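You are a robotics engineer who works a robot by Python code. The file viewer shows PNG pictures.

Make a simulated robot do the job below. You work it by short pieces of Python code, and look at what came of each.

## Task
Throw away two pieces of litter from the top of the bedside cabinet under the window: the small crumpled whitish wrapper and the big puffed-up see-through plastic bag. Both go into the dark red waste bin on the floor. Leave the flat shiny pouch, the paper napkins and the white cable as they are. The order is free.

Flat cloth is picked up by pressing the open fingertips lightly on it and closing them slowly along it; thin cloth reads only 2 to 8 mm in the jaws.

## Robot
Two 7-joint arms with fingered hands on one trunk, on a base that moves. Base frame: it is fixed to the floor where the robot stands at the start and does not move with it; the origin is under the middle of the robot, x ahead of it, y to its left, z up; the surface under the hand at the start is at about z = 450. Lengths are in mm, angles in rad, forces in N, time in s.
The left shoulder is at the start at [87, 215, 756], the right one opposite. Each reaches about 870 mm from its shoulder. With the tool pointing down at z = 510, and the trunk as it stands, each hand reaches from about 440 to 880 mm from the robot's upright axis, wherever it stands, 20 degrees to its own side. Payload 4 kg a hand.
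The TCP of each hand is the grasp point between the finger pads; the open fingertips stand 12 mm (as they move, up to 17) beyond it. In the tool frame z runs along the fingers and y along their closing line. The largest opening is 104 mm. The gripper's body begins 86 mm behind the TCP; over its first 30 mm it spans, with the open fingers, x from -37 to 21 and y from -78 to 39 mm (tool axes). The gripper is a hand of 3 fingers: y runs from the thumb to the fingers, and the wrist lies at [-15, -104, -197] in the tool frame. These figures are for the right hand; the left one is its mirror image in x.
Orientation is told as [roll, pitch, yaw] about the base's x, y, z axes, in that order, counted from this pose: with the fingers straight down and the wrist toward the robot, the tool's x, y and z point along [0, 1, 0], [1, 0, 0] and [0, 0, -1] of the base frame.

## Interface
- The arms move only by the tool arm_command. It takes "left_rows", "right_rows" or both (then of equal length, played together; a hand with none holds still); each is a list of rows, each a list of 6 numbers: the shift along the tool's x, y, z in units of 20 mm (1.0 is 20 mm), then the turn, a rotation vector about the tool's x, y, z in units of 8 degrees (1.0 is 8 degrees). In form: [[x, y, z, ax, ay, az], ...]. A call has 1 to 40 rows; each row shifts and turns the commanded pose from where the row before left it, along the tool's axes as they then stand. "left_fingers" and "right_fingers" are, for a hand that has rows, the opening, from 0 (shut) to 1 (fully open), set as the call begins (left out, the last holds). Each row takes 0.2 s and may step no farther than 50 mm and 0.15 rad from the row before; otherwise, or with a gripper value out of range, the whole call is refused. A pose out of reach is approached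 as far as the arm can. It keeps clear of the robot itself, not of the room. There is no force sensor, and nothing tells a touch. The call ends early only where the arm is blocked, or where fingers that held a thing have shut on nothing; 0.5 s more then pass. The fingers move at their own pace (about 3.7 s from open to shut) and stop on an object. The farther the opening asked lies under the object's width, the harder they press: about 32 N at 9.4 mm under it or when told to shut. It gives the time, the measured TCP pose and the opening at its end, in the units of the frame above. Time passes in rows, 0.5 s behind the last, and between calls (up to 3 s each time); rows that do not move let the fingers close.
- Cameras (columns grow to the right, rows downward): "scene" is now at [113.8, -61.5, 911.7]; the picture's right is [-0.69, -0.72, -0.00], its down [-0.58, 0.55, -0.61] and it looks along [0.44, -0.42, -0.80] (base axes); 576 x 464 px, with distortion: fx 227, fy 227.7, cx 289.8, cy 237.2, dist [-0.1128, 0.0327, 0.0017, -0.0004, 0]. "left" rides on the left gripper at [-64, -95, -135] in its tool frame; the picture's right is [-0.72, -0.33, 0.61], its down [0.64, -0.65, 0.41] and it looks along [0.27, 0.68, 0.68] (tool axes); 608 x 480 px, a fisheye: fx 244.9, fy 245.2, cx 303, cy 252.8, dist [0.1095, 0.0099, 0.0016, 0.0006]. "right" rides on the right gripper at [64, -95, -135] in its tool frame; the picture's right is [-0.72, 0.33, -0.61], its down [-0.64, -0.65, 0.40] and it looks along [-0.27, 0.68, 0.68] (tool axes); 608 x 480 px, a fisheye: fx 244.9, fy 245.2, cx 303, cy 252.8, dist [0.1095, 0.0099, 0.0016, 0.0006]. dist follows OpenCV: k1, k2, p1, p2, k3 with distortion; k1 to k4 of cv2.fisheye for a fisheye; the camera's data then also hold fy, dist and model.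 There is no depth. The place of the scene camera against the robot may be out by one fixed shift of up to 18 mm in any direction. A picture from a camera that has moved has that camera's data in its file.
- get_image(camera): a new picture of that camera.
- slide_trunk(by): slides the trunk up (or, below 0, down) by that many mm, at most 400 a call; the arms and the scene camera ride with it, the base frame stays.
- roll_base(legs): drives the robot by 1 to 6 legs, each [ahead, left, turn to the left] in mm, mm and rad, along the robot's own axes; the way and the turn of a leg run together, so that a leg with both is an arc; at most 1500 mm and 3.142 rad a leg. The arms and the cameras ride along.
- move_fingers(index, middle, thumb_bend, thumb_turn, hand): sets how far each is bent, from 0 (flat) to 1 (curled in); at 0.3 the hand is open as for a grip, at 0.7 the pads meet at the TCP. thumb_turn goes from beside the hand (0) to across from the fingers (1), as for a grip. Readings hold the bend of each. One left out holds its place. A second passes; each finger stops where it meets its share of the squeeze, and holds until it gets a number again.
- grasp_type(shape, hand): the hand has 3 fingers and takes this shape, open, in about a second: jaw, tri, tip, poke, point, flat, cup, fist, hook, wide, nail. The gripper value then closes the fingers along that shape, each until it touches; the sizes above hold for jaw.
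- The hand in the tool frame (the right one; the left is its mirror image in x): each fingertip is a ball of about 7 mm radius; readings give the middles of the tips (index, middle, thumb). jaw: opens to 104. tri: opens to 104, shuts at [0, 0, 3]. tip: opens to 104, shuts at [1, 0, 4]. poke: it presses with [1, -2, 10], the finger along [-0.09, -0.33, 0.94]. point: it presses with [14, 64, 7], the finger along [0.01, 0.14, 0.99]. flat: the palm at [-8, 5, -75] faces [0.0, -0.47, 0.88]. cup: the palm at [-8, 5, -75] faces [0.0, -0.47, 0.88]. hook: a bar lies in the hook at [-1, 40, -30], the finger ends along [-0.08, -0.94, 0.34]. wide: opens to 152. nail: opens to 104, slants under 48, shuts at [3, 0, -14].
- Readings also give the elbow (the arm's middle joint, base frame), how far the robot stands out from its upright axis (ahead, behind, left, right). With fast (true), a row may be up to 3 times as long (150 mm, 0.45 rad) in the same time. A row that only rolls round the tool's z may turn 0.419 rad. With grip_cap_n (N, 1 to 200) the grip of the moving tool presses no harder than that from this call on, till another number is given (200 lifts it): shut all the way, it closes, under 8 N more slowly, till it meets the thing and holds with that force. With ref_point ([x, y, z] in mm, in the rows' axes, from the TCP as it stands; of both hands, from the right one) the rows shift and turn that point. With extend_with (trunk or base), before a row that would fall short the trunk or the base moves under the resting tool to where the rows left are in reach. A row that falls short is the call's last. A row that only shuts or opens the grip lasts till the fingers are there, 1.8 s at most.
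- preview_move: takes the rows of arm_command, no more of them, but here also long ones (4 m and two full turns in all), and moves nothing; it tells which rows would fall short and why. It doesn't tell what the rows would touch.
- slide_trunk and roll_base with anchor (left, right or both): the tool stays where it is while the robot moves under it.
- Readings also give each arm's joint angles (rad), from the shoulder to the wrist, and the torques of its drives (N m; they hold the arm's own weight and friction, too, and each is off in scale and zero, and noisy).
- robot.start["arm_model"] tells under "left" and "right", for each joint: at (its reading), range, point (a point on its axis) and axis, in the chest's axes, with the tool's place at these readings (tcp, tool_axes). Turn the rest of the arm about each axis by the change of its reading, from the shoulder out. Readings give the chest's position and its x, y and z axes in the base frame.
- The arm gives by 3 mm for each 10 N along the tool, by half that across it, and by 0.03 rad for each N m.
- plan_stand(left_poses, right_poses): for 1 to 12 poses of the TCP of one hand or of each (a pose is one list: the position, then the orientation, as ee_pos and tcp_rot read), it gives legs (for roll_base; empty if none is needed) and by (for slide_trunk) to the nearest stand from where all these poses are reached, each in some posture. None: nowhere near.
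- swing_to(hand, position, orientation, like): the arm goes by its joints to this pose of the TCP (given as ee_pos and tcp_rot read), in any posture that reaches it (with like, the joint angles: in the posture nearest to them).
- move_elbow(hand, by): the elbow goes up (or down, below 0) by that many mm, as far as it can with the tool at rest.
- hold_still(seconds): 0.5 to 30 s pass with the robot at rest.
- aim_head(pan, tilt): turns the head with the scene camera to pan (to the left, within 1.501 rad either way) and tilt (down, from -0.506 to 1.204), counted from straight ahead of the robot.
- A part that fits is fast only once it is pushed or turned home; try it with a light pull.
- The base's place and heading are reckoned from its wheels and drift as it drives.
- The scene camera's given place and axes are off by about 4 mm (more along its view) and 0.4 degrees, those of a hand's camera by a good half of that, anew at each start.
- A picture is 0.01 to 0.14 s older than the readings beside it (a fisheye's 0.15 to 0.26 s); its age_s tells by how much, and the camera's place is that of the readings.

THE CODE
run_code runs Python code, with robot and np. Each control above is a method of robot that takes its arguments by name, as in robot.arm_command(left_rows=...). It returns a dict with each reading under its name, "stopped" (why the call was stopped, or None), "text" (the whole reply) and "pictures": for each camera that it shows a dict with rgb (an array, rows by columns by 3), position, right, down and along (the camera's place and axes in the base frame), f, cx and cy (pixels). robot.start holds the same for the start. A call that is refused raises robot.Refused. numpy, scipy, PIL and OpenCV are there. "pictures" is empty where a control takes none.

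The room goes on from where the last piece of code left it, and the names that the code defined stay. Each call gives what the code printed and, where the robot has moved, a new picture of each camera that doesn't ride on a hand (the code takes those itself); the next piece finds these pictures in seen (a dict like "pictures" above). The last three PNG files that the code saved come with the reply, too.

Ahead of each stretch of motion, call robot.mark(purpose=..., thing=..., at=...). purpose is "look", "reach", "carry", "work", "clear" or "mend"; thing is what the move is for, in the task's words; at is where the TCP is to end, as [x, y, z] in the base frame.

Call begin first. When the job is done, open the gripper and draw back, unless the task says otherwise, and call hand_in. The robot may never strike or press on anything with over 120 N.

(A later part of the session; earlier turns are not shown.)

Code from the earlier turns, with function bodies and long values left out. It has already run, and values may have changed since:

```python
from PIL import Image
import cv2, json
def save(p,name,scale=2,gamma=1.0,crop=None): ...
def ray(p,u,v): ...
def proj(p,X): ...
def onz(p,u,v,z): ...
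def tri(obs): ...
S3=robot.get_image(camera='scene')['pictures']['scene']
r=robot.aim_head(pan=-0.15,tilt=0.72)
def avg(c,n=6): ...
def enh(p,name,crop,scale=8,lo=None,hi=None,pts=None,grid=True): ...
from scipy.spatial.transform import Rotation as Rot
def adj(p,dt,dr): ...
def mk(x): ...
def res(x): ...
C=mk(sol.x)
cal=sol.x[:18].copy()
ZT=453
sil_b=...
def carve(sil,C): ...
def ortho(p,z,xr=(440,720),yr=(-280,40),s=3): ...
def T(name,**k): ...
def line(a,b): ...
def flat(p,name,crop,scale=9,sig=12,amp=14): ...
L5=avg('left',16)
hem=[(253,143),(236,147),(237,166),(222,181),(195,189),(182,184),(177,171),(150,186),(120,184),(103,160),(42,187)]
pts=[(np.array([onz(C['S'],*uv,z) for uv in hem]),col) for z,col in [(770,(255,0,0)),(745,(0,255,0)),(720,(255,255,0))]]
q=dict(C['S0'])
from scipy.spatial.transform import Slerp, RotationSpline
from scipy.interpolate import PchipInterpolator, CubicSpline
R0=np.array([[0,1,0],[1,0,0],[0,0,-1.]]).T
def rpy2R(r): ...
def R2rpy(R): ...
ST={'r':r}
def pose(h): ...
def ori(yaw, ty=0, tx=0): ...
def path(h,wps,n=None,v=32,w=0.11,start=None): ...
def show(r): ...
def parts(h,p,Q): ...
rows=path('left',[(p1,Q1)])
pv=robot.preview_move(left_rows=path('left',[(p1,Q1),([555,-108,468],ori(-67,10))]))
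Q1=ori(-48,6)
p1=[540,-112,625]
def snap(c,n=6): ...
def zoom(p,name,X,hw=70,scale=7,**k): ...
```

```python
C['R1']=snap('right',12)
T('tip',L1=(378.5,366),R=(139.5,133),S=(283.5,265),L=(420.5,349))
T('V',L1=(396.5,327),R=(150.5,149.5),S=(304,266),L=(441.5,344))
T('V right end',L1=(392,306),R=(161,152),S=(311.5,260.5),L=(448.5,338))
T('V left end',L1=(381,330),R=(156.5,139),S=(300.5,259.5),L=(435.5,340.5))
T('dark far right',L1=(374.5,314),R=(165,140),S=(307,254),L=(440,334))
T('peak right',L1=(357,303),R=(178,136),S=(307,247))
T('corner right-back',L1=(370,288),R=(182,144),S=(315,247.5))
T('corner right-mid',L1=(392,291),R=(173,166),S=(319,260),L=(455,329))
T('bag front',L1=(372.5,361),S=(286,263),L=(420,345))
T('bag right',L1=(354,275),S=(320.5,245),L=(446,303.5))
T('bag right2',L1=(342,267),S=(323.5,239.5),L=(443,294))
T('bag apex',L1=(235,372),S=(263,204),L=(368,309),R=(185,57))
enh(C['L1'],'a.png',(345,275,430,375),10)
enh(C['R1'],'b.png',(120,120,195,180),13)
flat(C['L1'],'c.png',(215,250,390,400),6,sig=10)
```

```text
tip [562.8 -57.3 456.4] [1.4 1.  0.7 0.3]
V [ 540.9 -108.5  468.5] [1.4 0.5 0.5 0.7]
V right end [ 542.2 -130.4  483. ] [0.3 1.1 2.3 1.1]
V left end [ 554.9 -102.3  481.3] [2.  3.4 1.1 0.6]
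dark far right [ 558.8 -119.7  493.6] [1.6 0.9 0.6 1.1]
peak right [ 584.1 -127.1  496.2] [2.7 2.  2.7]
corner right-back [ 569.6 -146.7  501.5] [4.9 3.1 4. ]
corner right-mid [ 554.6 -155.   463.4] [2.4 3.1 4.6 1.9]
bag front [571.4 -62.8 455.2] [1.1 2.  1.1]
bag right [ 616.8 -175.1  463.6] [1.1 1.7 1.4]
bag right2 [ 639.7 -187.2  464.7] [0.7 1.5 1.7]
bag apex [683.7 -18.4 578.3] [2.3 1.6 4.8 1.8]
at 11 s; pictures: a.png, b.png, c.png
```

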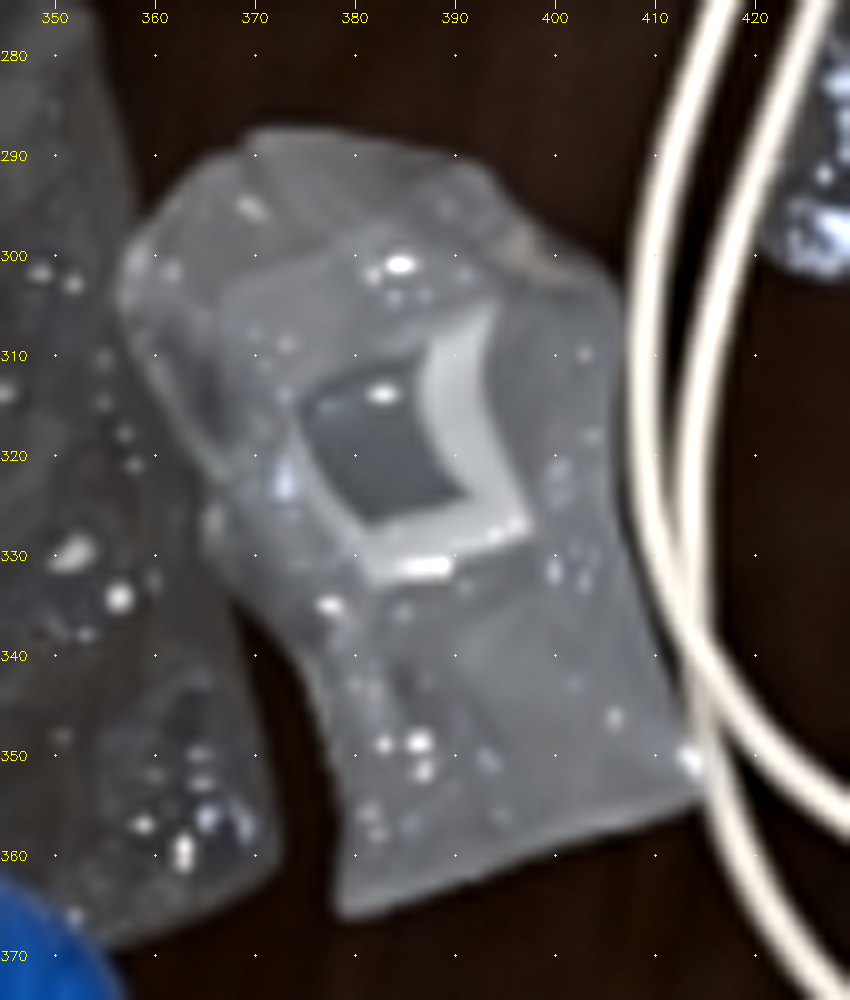

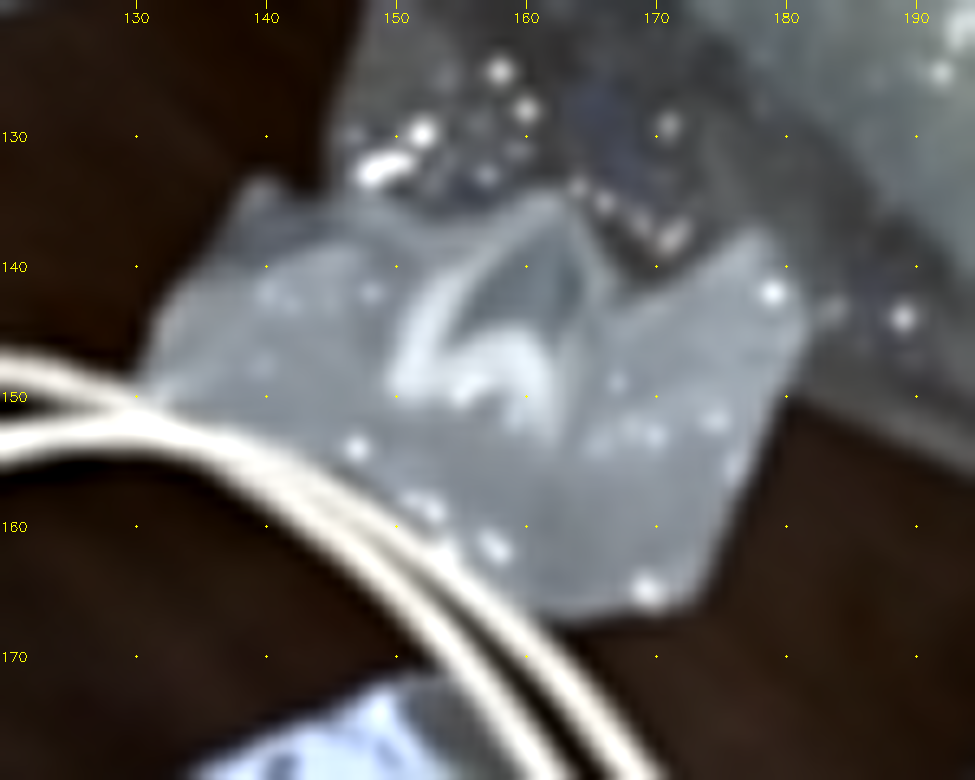

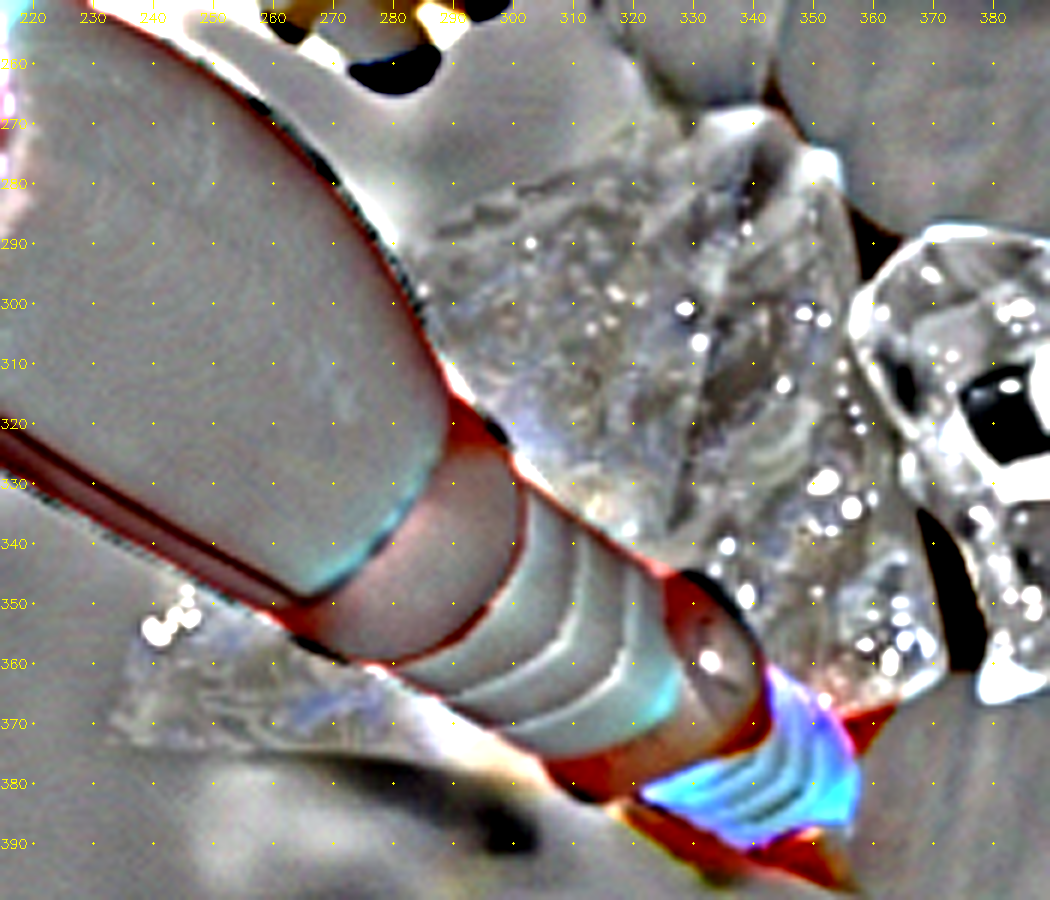

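```python
sil_b['L']=[(366,310),(375,305),(384,299),(392,297),(400,292),(412,289),(424,288),(437,289),(444,295),(446,303.5),(436,321),(420,345),(411,342),(398,338),(390,330),(384,317),(372,313)]
sil_b['L1']=[(233,372),(236,355),(246,335),(254,310),(268,296),(285,288),(305,280),(322,274),(332,268),(342,267),(349,273),(354,275),(358,297),(366,330),(372.5,361),(357,370),(335,380),(315,381),(295,376),(260,374)]
Hb=carve(sil_b,C)
wallx=lambda y: 685+0.063*(y+18)
Hb=Hb[Hb[:,0]<wallx(Hb[:,1])]
T('P6',S=(269.5,241),L=(391,332),R=(151,107),S0=(139,224))
T('sill',L1=(179,60),R=(405,107),S=(402,121))
print('sill edge');line(('R',(300,2),(470,222)),('L1',(80,238),(220,10)))
line(('S',(260,129),(500,131)),('L1',(80,238),(220,10)))
def frame(y,z):
    y=np.array(y,float);y/=np.linalg.norm(y);z=np.array(z,float);z-=y*(y@z);z/=np.linalg.norm(z);return np.stack([np.cross(y,z),y,z],1)
def sections(H,p,Q,name,xs=(-30,0,30),s=3):
    q=(H-p)@Q;ims=[]
    def grid(a):
        for i in range(-100,101,20):
            for j in range(-80,81,20): cv2.circle(a,((i+100)*s,(j+80)*s),1 if i or j else 4,(255,255,0),-1)
    for x in xs:
        a=np.zeros((160*s,200*s,3),np.uint8)
        Y,Z=np.meshgrid(np.arange(200*s)/s-100,np.arange(160*s)/s-80)
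        W=p+x*Q[:,0]+Y[...,None]*Q[:,1]+Z[...,None]*Q[:,2]
        a[W[...,0]>wallx(W[...,1])]=(150,150,150);a[(W[...,2]<ZT)&(W[...,0]<wallx(W[...,1])-25)&(W[...,1]<-10)]=(110,60,30)
        for t in q[np.abs(q[:,0]-x)<2]: cv2.circle(a,(int((t[1]+100)*s),int((t[2]+80)*s)),2,(0,160,255),-1)
        grid(a);cv2.putText(a,'x=%d (y right, z down)'%x,(5,15),0,0.5,(255,255,255));ims.append(a)
    a=np.zeros((160*s,200*s,3),np.uint8)
    for t in q: cv2.circle(a,(int((t[1]+100)*s),int((-t[0]+80)*s)),1,(0,80,130),-1)
    for t in q[np.abs(q[:,2])<2]: cv2.circle(a,(int((t[1]+100)*s),int((-t[0]+80)*s)),2,(0,160,255),-1)
    grid(a);cv2.putText(a,'along z (y right, x up)',(5,15),0,0.5,(255,255,255));ims.append(a)
    Image.fromarray(np.vstack([np.hstack(ims[:2]),np.hstack(ims[2:])])).save(name)
Qb=frame([37,-103,45],[0.7,-0.05,-0.7]);pb=np.array([640,-85,510.])
print(Qb,parts('left',pb,Qb))
sections(Hb,pb,Qb,'a.png',(-20,0,20))
```

```text
P6 [632.3 -23.9 482.6] [ 3.7  4.3 13.9  7.6]
sill [ 717.  -390.1  782.9] [1.1 0.1 1. ]
sill edge
[752.02   0.   783.54]
[ 724.95 -100.    781.83]
[ 670.8  -300.    778.42]
[688.87   0.   777.56]
[ 682.12 -100.    777.78]
[ 668.62 -300.    778.21]
[[ 0.63  0.31  0.71]
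 [ 0.49 -0.87 -0.05]
 [ 0.6   0.38 -0.7 ]] {'wrist': array([478.,  23., 618.]), 'cam': array([474., -26., 531.]), 'idx': array([ 657., -139.,  527.]), 'mid': array([ 668., -131.,  536.]), 'th': array([623., -33., 486.])}
at 11 s; pictures: a.png
```

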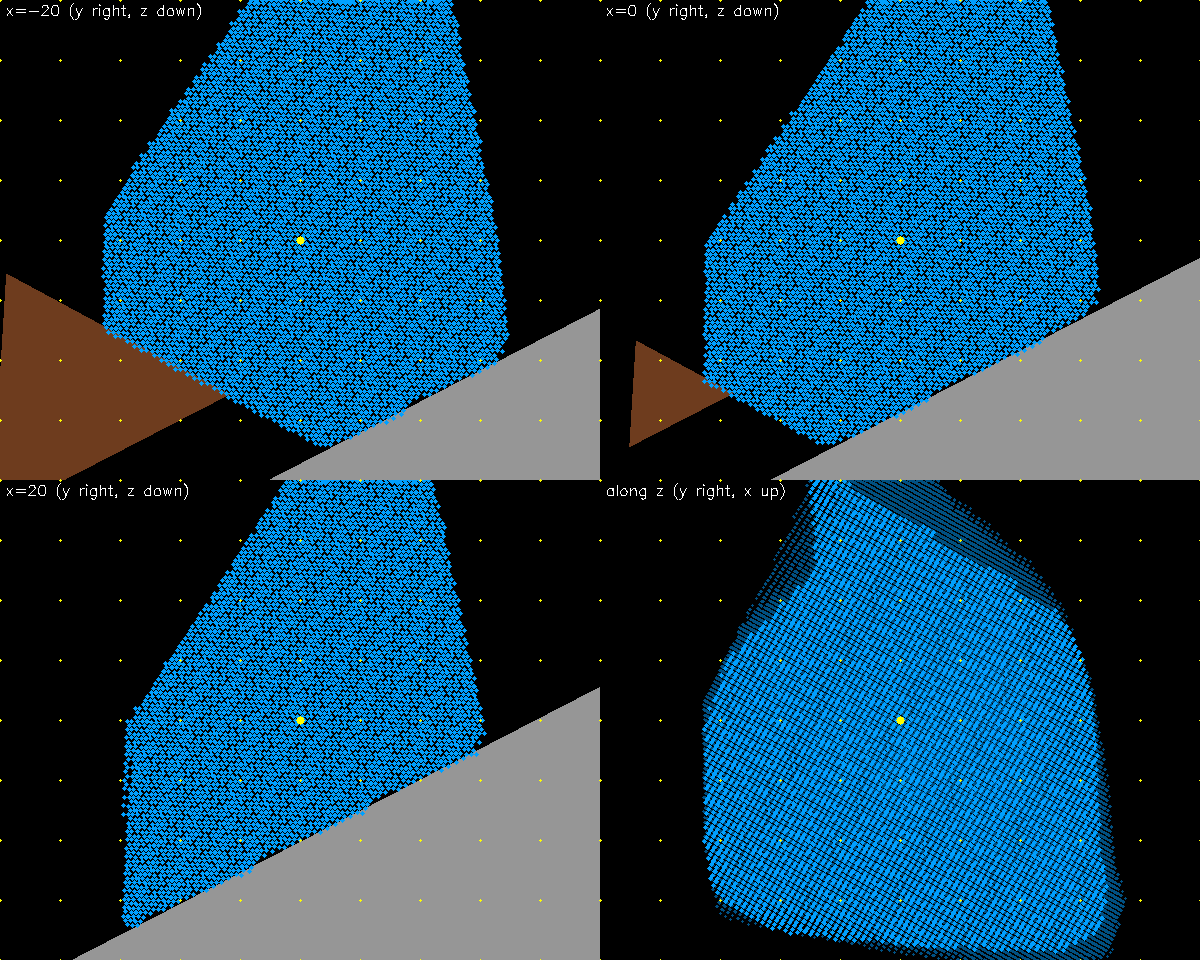

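```python
Qb=frame([0.25,-0.88,0.40],[0.68,-0.13,-0.72]);pb=np.array([636,-90,503.])
pre=pb-115*Qb[:,2]
print(Qb,pre,parts('left',pre,Qb),parts('left',pb,Qb))
pv=robot.preview_move(left_rows=path('left',[(pre,Qb),(pb,Qb)]));print(pv['text'])
if 'every row is in reach' in pv['text']:
    robot.mark(purpose='reach',thing='big puffed-up see-through plastic bag',at=pb.tolist())
    r=robot.grasp_type(shape='wide',hand='left');ST['r']=r
    show(robot.arm_command(left_rows=path('left',[(pre,Qb)])))
    print(ST['r']['left_fingertips'])
    C['L2']=snap('left',12);C['R2']=snap('right');C['S2']=snap('scene')
    save(C['L2'],'a.png',2,0.7)
    zoom(C['L2'],'b.png',[630,-90,515],110,5)
    save(C['R2'],'c.png',2,0.7)
```

```text
[[ 0.69  0.25  0.68]
 [ 0.45 -0.88 -0.13]
 [ 0.57  0.4  -0.72]] [557.61 -74.67 585.73] {'wrist': array([408.,  50., 694.]), 'cam': array([398.,  -2., 608.]), 'idx': array([ 570., -130.,  604.]), 'mid': array([ 583., -122.,  613.]), 'th': array([544., -22., 560.])} {'wrist': array([486.,  35., 612.]), 'cam': array([476., -17., 526.]), 'idx': array([ 649., -145.,  521.]), 'mid': array([ 661., -138.,  530.]), 'th': array([622., -37., 478.])}
every row is in reach
left fingertips at the last pose, as now bent (base frame): [[649.0, -144.0, 523.0], [661.0, -137.0, 532.0], [623.0, -38.0, 480.0]]
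stopped None t 15.1 base [3.6, -1.6, 0.002] chest [1.1, -1.1, 723.3] out [588.0, 305.0, 432.0, 610.0]
left [557.7, -75.0, 588.3] [0.668, -0.41, -1.292] w 151.8 bend [0.14, 0.16, 0.0, 1.0] elbow [370.9, 368.7, 682.7] 
  q [1.197, 0.789, -1.154, 2.136, 0.346, -0.894, 0.539] tau [13.51, 3.39, 7.31, 1.47, -0.59, 0.36, -0.03]
right [335.5, -388.2, 691.6] [0.002, 0.002, 0.002] w 103.5 bend [0.3, 0.3, 0.3, 0.97] elbow [-10.8, -536.9, 727.6] 
  q [-0.702, 1.412, 1.321, 2.37, 1.684, -1.504, 0.529] tau [0.8, 7.38, 4.95, -2.0, -0.3, 0.58, 0.11]
[[-6.3, 81.7, -14.3], [10.9, 83.0, -13.8], [-0.4, -84.6, -15.4]]
at 15 s; pictures: scene, a.png, b.png, c.png
```

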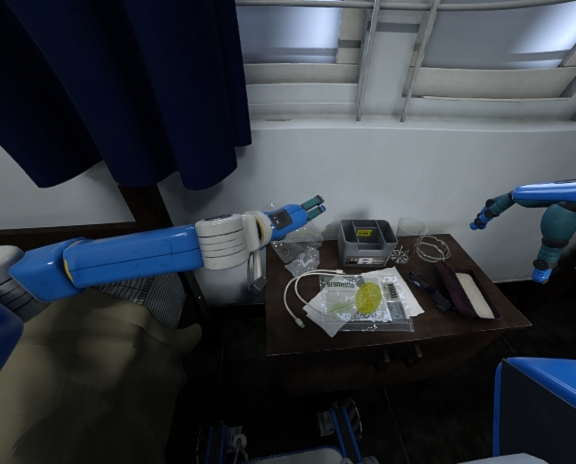

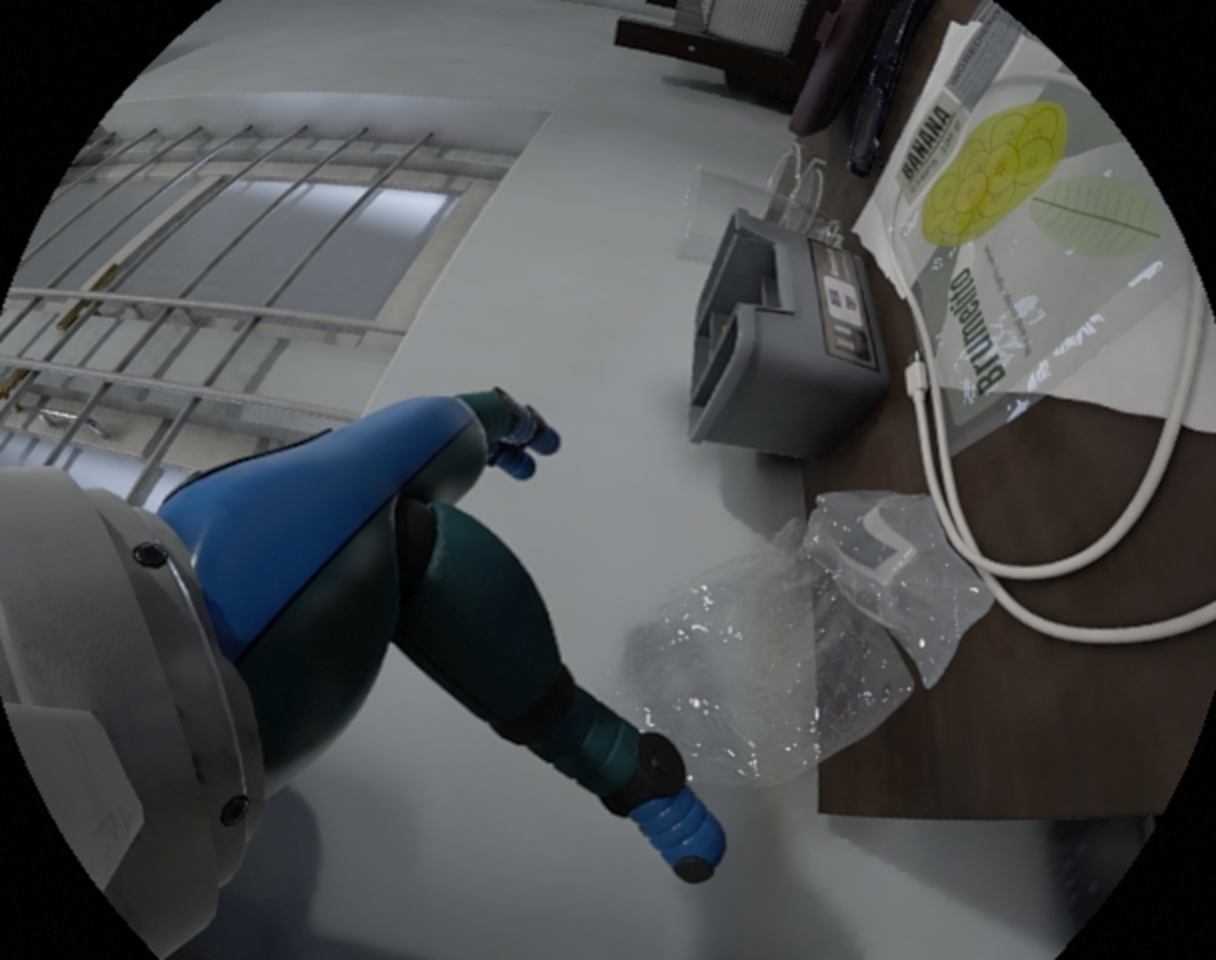

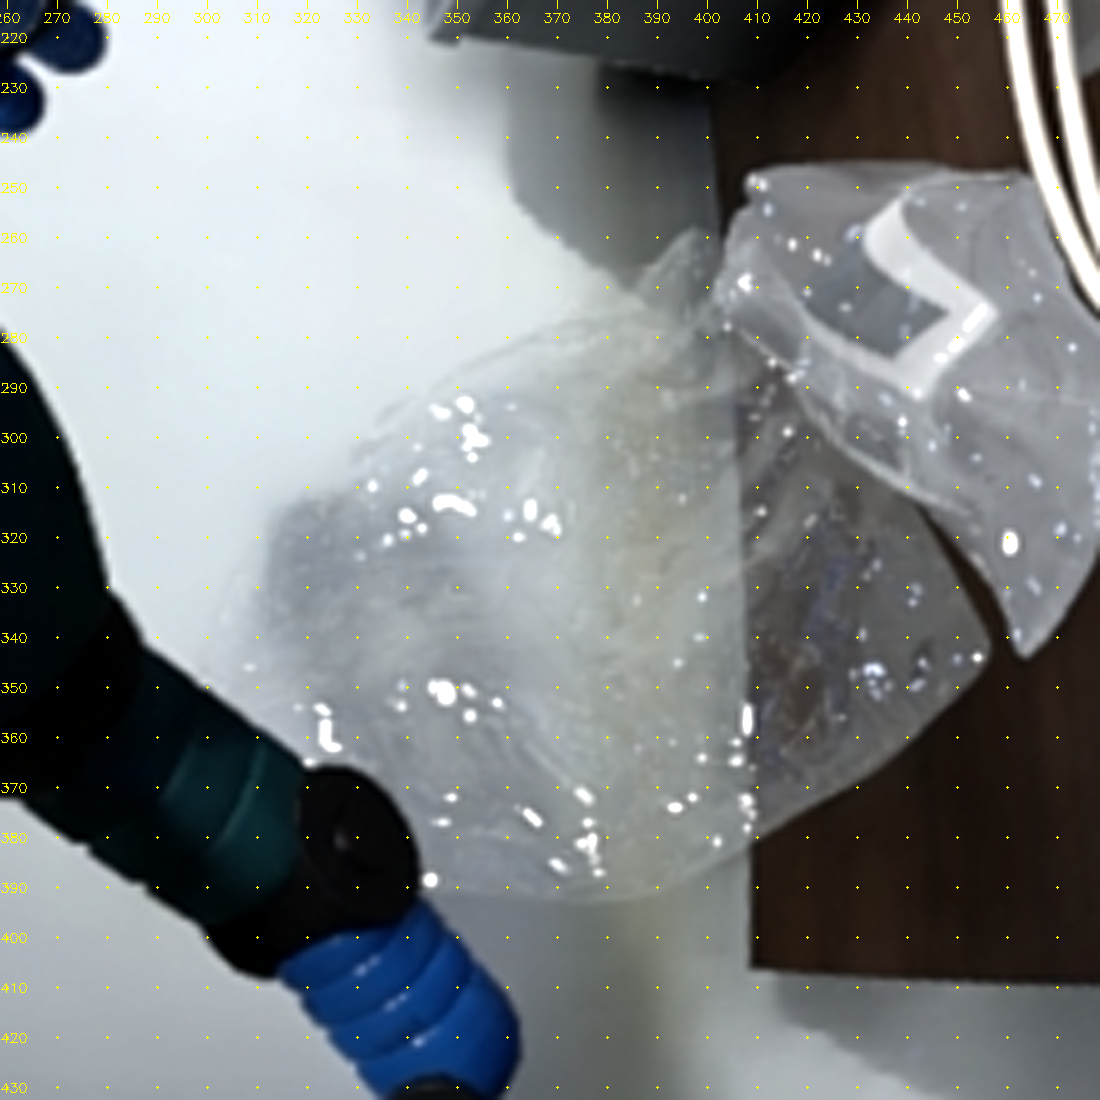

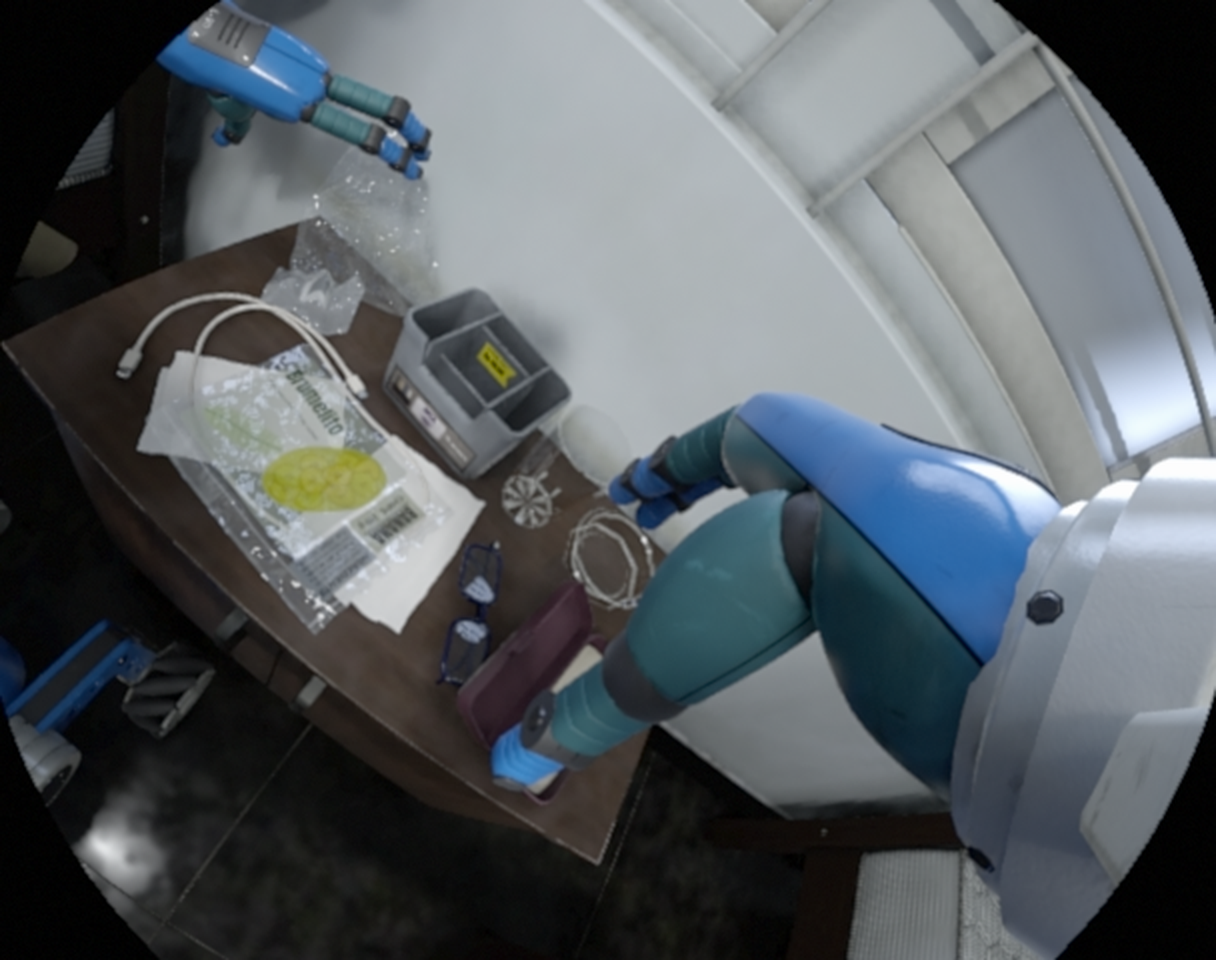

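```python
print(proj(C['L2'],[[659,-13.6,453.3],[562.8,-57.3,456.4],[571.4,-62.8,455.2],[540.9,-108.5,468.5],[683.7,-18.4,578.3],[639.7,-187.2,464.7]]))
print('sill edge');line(('L2',(181,208),(274,56)),('L1',(80,238),(220,10)));line(('L2',(181,208),(274,56)),('S',(260,129),(500,131)));line(('L2',(181,208),(274,56)),('L',(305,297),(570,88)))
sil_b['L2']=[(397,258),(401,260),(420,280),(440,312),(457,341),(455,347),(436,364),(409,380),(390,390),(375,393),(345,392),(320,395),(295,395),(288,385),(292,365),(300,345),(305,329),(314,314),(325,307),(335,295),(350,285),(370,276),(386,270)]
Hb=carve(sil_b,C);Hb=Hb[Hb[:,0]<wallx(Hb[:,1])]
sections(Hb,pb,Qb,'a.png',(-20,0,20))
pts=[(Hb[::40],(255,0,0))]
flat(C['L2'],'b.png',(270,240,480,420),5,sig=12,amp=8)
```

```text
[[409.7  404.22]
 [463.73 343.68]
 [457.21 340.19]
 [458.43 275.58]
 [293.68 391.16]
 [399.92 260.12]]
sill edge
[679.88   0.   776.71]
[ 672.5  -100.    776.87]
[ 657.75 -300.    777.18]
[683.74   0.   778.96]
[ 676.64 -100.    779.27]
[ 662.42 -300.    779.9 ]
[682.6    0.   778.29]
[ 675.77 -100.    778.77]
[ 662.11 -300.    779.72]
at 15 s; pictures: a.png, b.png
```

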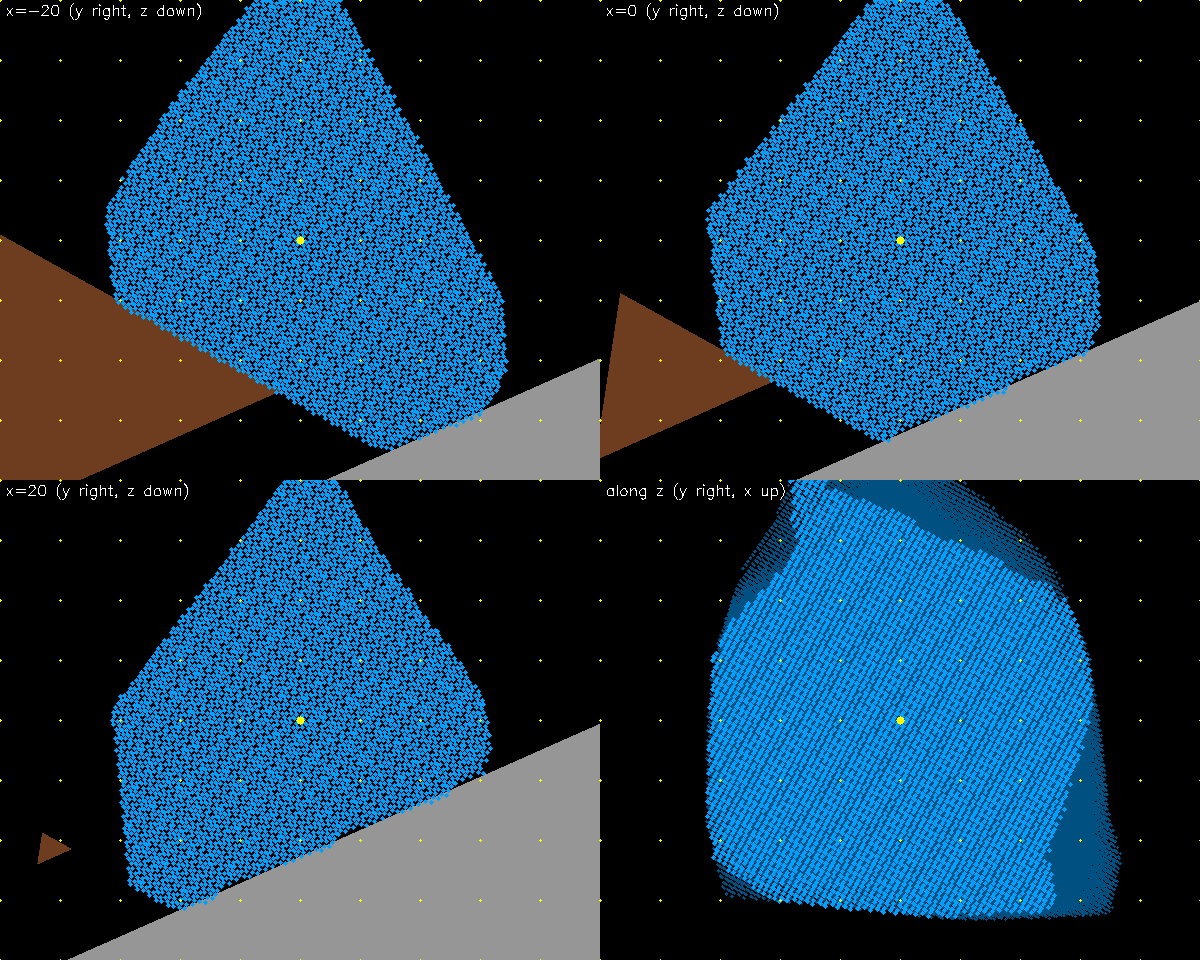

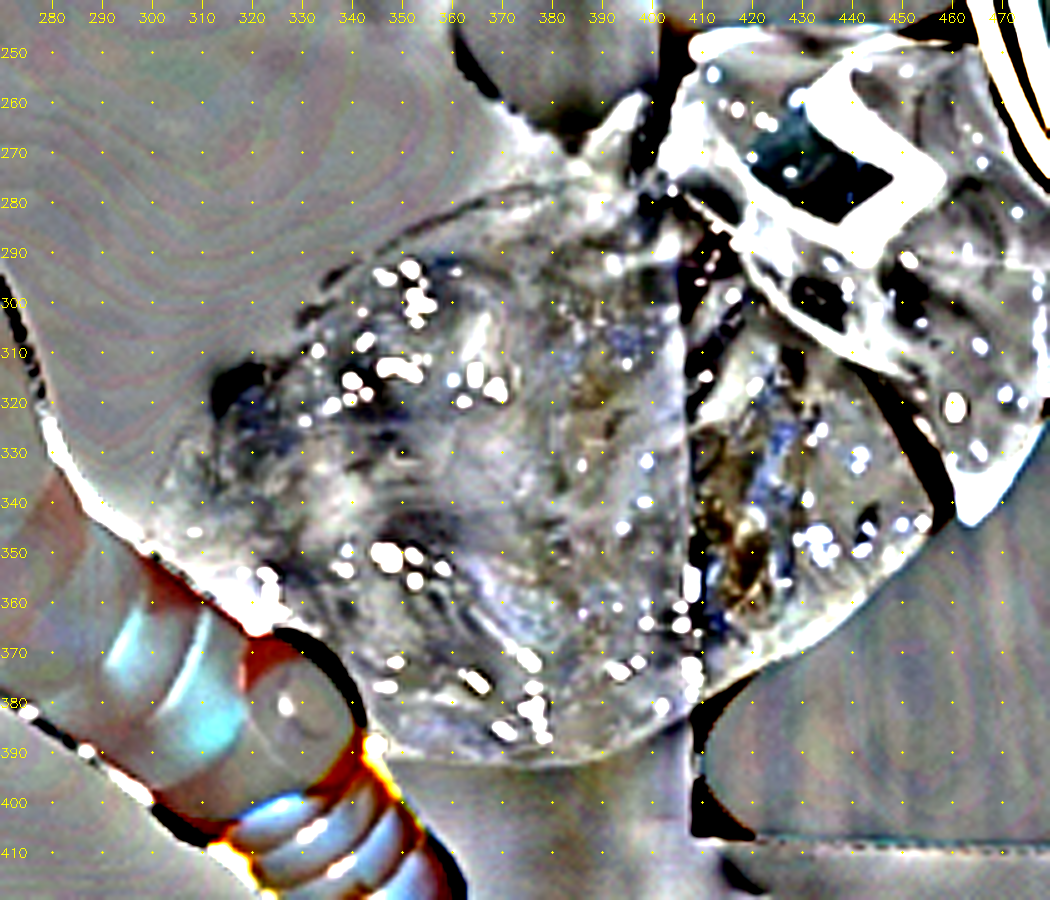

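```python
wallx=lambda y: 683+0.07*y
pl,Ql=pose('left')
def toolplane(p,u,v,p0,Q,x=0):
    o,d=ray(p,u,v);o=Q.T@(o-p0);d=Q.T@d;return o+d*(x-o[0])/d[0]
for uv in [(535,712),(645,780),(690,845)]: print('wide thumb',toolplane(C['L2'],uv[0]/2,uv[1]/2,pl,Ql))
for uv in [(570,685),(650,735),(690,755)]: print('jaw thumb',toolplane(C['L2'],uv[0]/2,uv[1]/2,pl,Ql))
def side(p,p0,Q,x=0,s=4):
    Y,Z=np.meshgrid(np.arange(220*s)/s-110,np.arange(160*s)/s-130)
    W=p0+x*Q[:,0]+Y[...,None]*Q[:,1]+Z[...,None]*Q[:,2]
    uv=proj(p,W.reshape(-1,3)).astype(np.float32).reshape(*Y.shape,2)
    a=cv2.remap(p['rgb'].astype(np.float32),uv[...,0],uv[...,1],cv2.INTER_CUBIC)
    a=np.ascontiguousarray((255*(np.clip(a,0,255)/255)**0.6).astype(np.uint8))
    for i in range(-100,101,20):
        for j in range(-120,21,20): cv2.circle(a,((i+110)*s,(j+130)*s),1 if i or j else 4,(255,255,0),-1)
    return a
Image.fromarray(side(C['L2'],pl,Ql,-3)).save('a.png')
q=dict(C['L2']);q['rgb']=C['L1']['rgb']
Image.fromarray(side(q,pl,Ql,-3)).save('b.png')
Image.fromarray(side(adj(S3,cal[:3],cal[3:6]),*pose('right'),0)).save('c.png')
```

```text
wide thumb [  0.   -52.54 -62.65]
wide thumb [  0.   -67.39 -31.74]
wide thumb [  0.   -84.32 -23.8 ]
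jaw thumb [ -0.   -43.6  -48.02]
jaw thumb [  0.   -54.82 -21.11]
jaw thumb [  0.   -60.35  -3.9 ]
at 15 s; pictures: a.png, b.png, c.png
```

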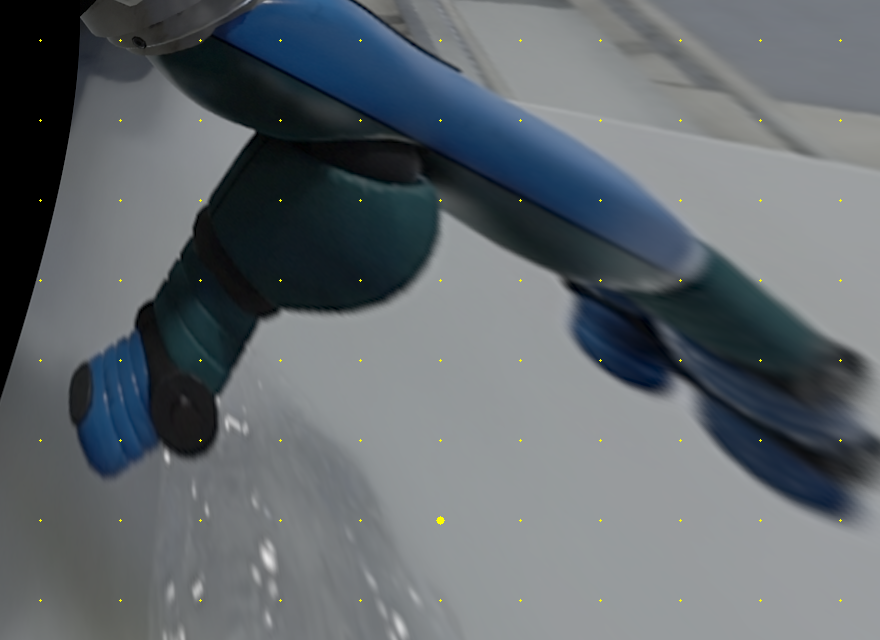

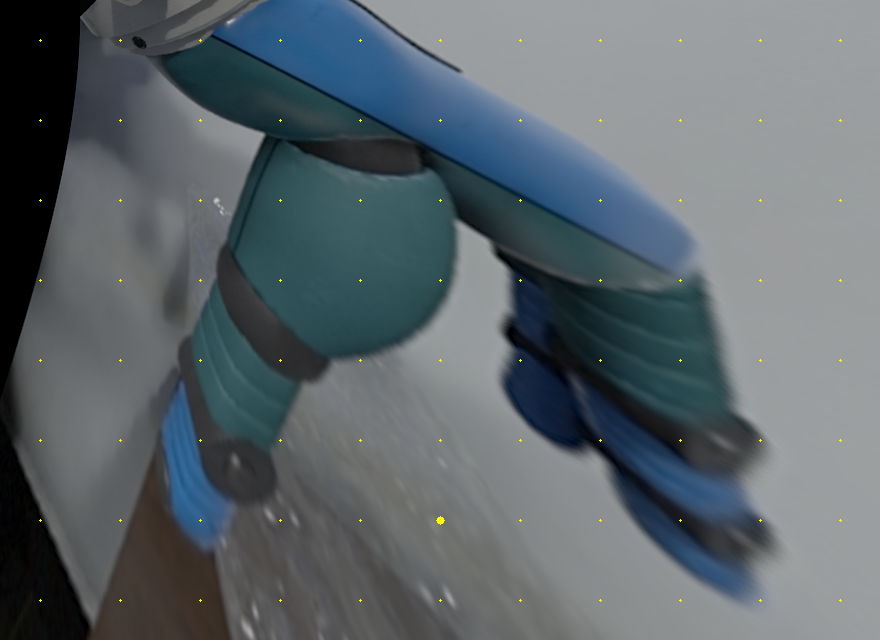

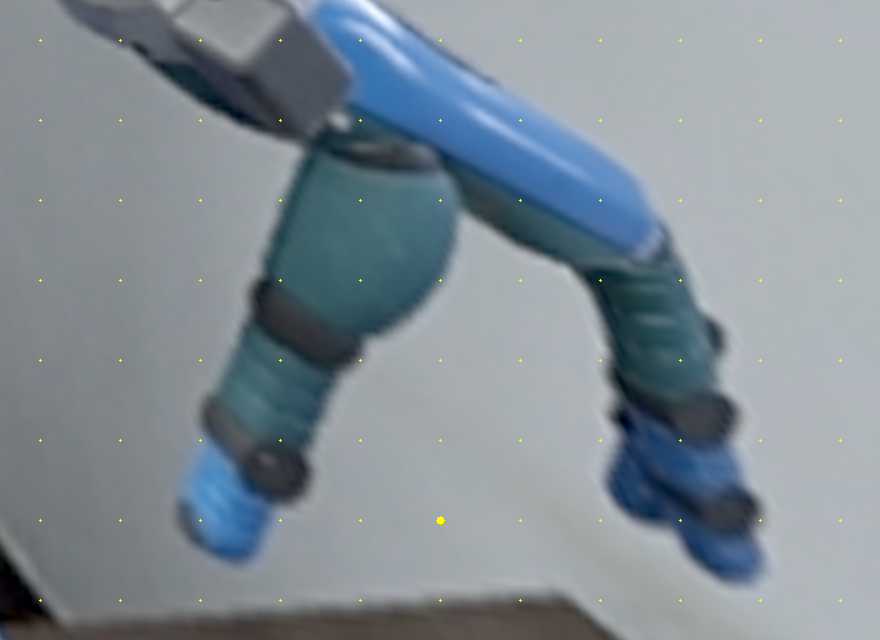

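```python
Qg=Qb@Rot.from_euler('x',7,degrees=True).as_matrix()@Rot.from_euler('y',9,degrees=True).as_matrix()
pg=pb+Qb@np.array([-8,1,13.])
print(Qg,pg,parts('left',pg,Qg))
tw=np.array([[-6.3,81.7,-14.3],[10.9,83,-13.8],[-0.4,-84.6,-15.4]]);tc=np.array([[-6,72,-5],[11,73,-4.5],[0,-73,-5.]])
for t in (tw,tc):
    W=pg+t@Qg.T;print(W,wallx(W[:,1])-W[:,0])
Hb=Hb[Hb[:,0]<wallx(Hb[:,1])]
sections(Hb,pg,Qg,'a.png',(-6,0,11))
a=np.array(Image.open('a.png'))
for k,(ox,oy) in zip((0,2,1),[(0,0),(600,0),(0,480)]):
    for t in (tw,tc): cv2.circle(a,(int(ox+(t[k,1]+100)*3),int(oy+(t[k,2]+80)*3)),21,(255,0,0),2)
Image.fromarray(a).save('a.png')
```

```text
[[ 0.58  0.33  0.75]
 [ 0.45 -0.89  0.05]
 [ 0.68  0.31 -0.66]] [639.61 -96.24 489.51] {'wrist': array([467.,  -6., 598.]), 'cam': array([470., -47., 506.]), 'idx': array([ 658., -151.,  502.]), 'mid': array([ 669., -144.,  513.]), 'th': array([621., -43., 470.])}
[[ 652.4  -172.55  520.06]
 [ 663.14 -165.91  531.82]
 [ 599.84  -21.75  473.25]] [18.52  8.24 81.63]
[[ 656.29 -163.34  511.07]
 [ 666.82 -156.53  522.61]
 [ 611.68  -31.43  470.21]] [15.27  5.22 69.12]
at 15 s; pictures: a.png
```

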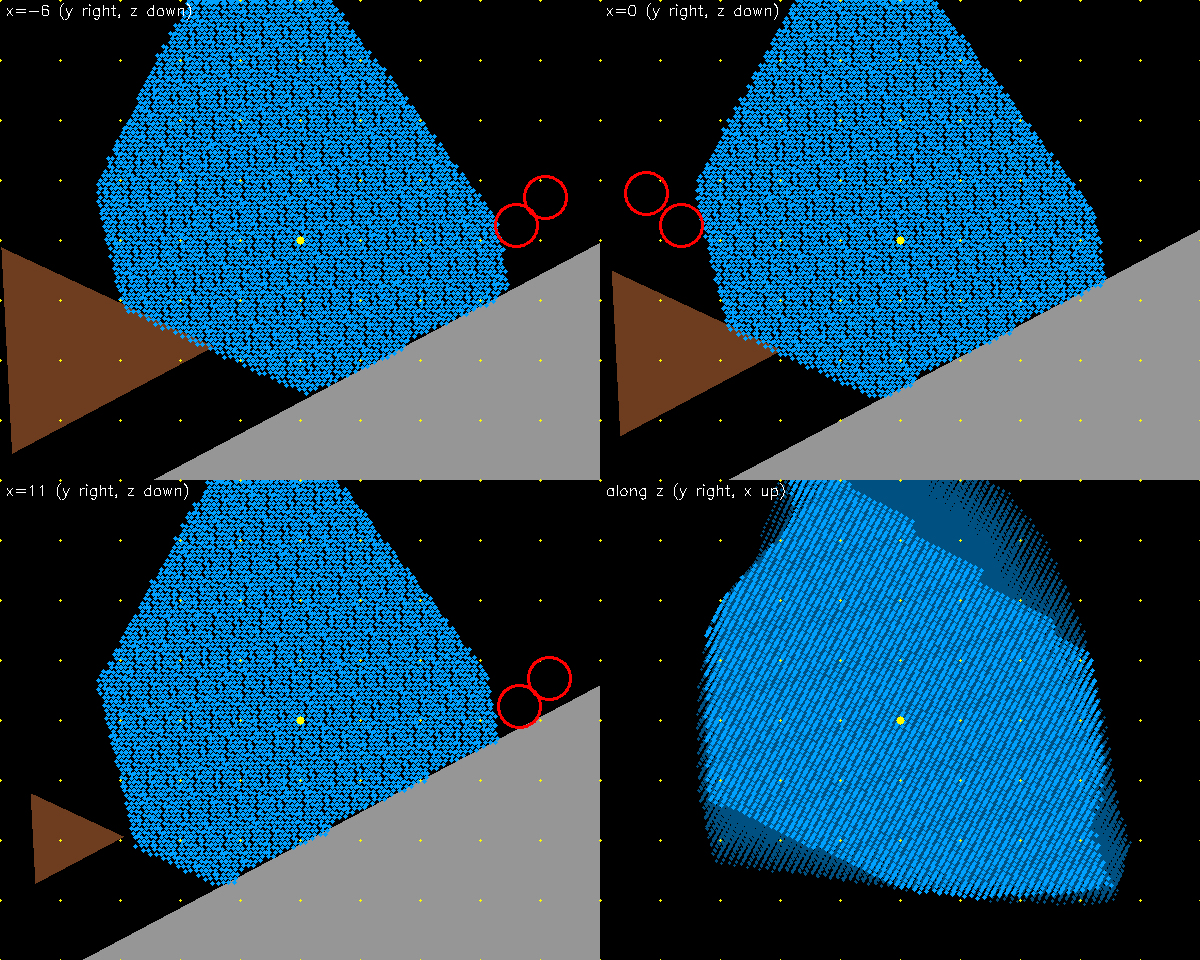

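```python
o1,f=ortho(C['L2'],456,(380,620),(-200,20),3);o2,_=ortho(C['L1'],456,(380,620),(-200,20),3)
Image.fromarray(np.dstack([o1[...,0],o2[...,1],o2[...,2]])).save('c.png')
Qg=Qb@Rot.from_euler('x',9,degrees=True).as_matrix()@Rot.from_euler('y',7,degrees=True).as_matrix()
pg=pb+Qb@np.array([-8,-1.5,10.])
print(pg,parts('left',pg,Qg))
for t in (tw,tc):
    W=pg+t@Qg.T;print(W,wallx(W[:,1])-W[:,0])
show(robot.arm_command(left_rows=path('left',[(pg-25*Qg[:,2],Qg)],v=20)))
C['L3']=snap('left',12);C['R3']=snap('right',12)
save(C['L3'],'a.png',2,0.7)
zoom(C['R3'],'b.png',[630,-95,510],70,7)
```

```text
[636.94 -93.64 490.67] {'wrist': array([469.,  -6., 609.]), 'cam': array([468., -46., 516.]), 'idx': array([ 656., -149.,  501.]), 'mid': array([ 667., -141.,  512.]), 'th': array([617., -40., 472.])}
[[ 651.85 -170.17  519.64]
 [ 663.07 -163.57  530.97]
 [ 595.77  -19.35  477.2 ]] [19.24  8.48 85.87]
[[ 655.23 -160.82  510.6 ]
 [ 666.23 -154.04  521.71]
 [ 607.54  -28.87  473.49]] [16.51  5.99 73.44]
stopped None t 17.0 base [3.6, -1.6, 0.002] chest [1.2, -1.3, 723.3] out [657.0, 305.0, 362.0, 610.0]
left [618.7, -94.4, 506.2] [0.759, -0.287, -1.197] w 151.8 bend [0.14, 0.16, 0.0, 1.0] elbow [381.7, 309.1, 639.8] 
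  q [1.164, 0.562, -1.258, 1.824, 0.169, -0.948, 0.497] tau [14.32, 2.31, 7.17, 2.59, -0.79, 0.18, -0.03]
right [335.6, -388.2, 691.5] [0.002, 0.002, 0.002] w 103.5 bend [0.3, 0.3, 0.3, 0.97] elbow [-10.8, -536.9, 727.6] 
  q [-0.702, 1.414, 1.321, 2.37, 1.684, -1.504, 0.529] tau [1.4, 8.21, 5.23, -2.27, -0.25, 0.55, 0.13]
at 17 s; pictures: scene, c.png, a.png, b.png
```

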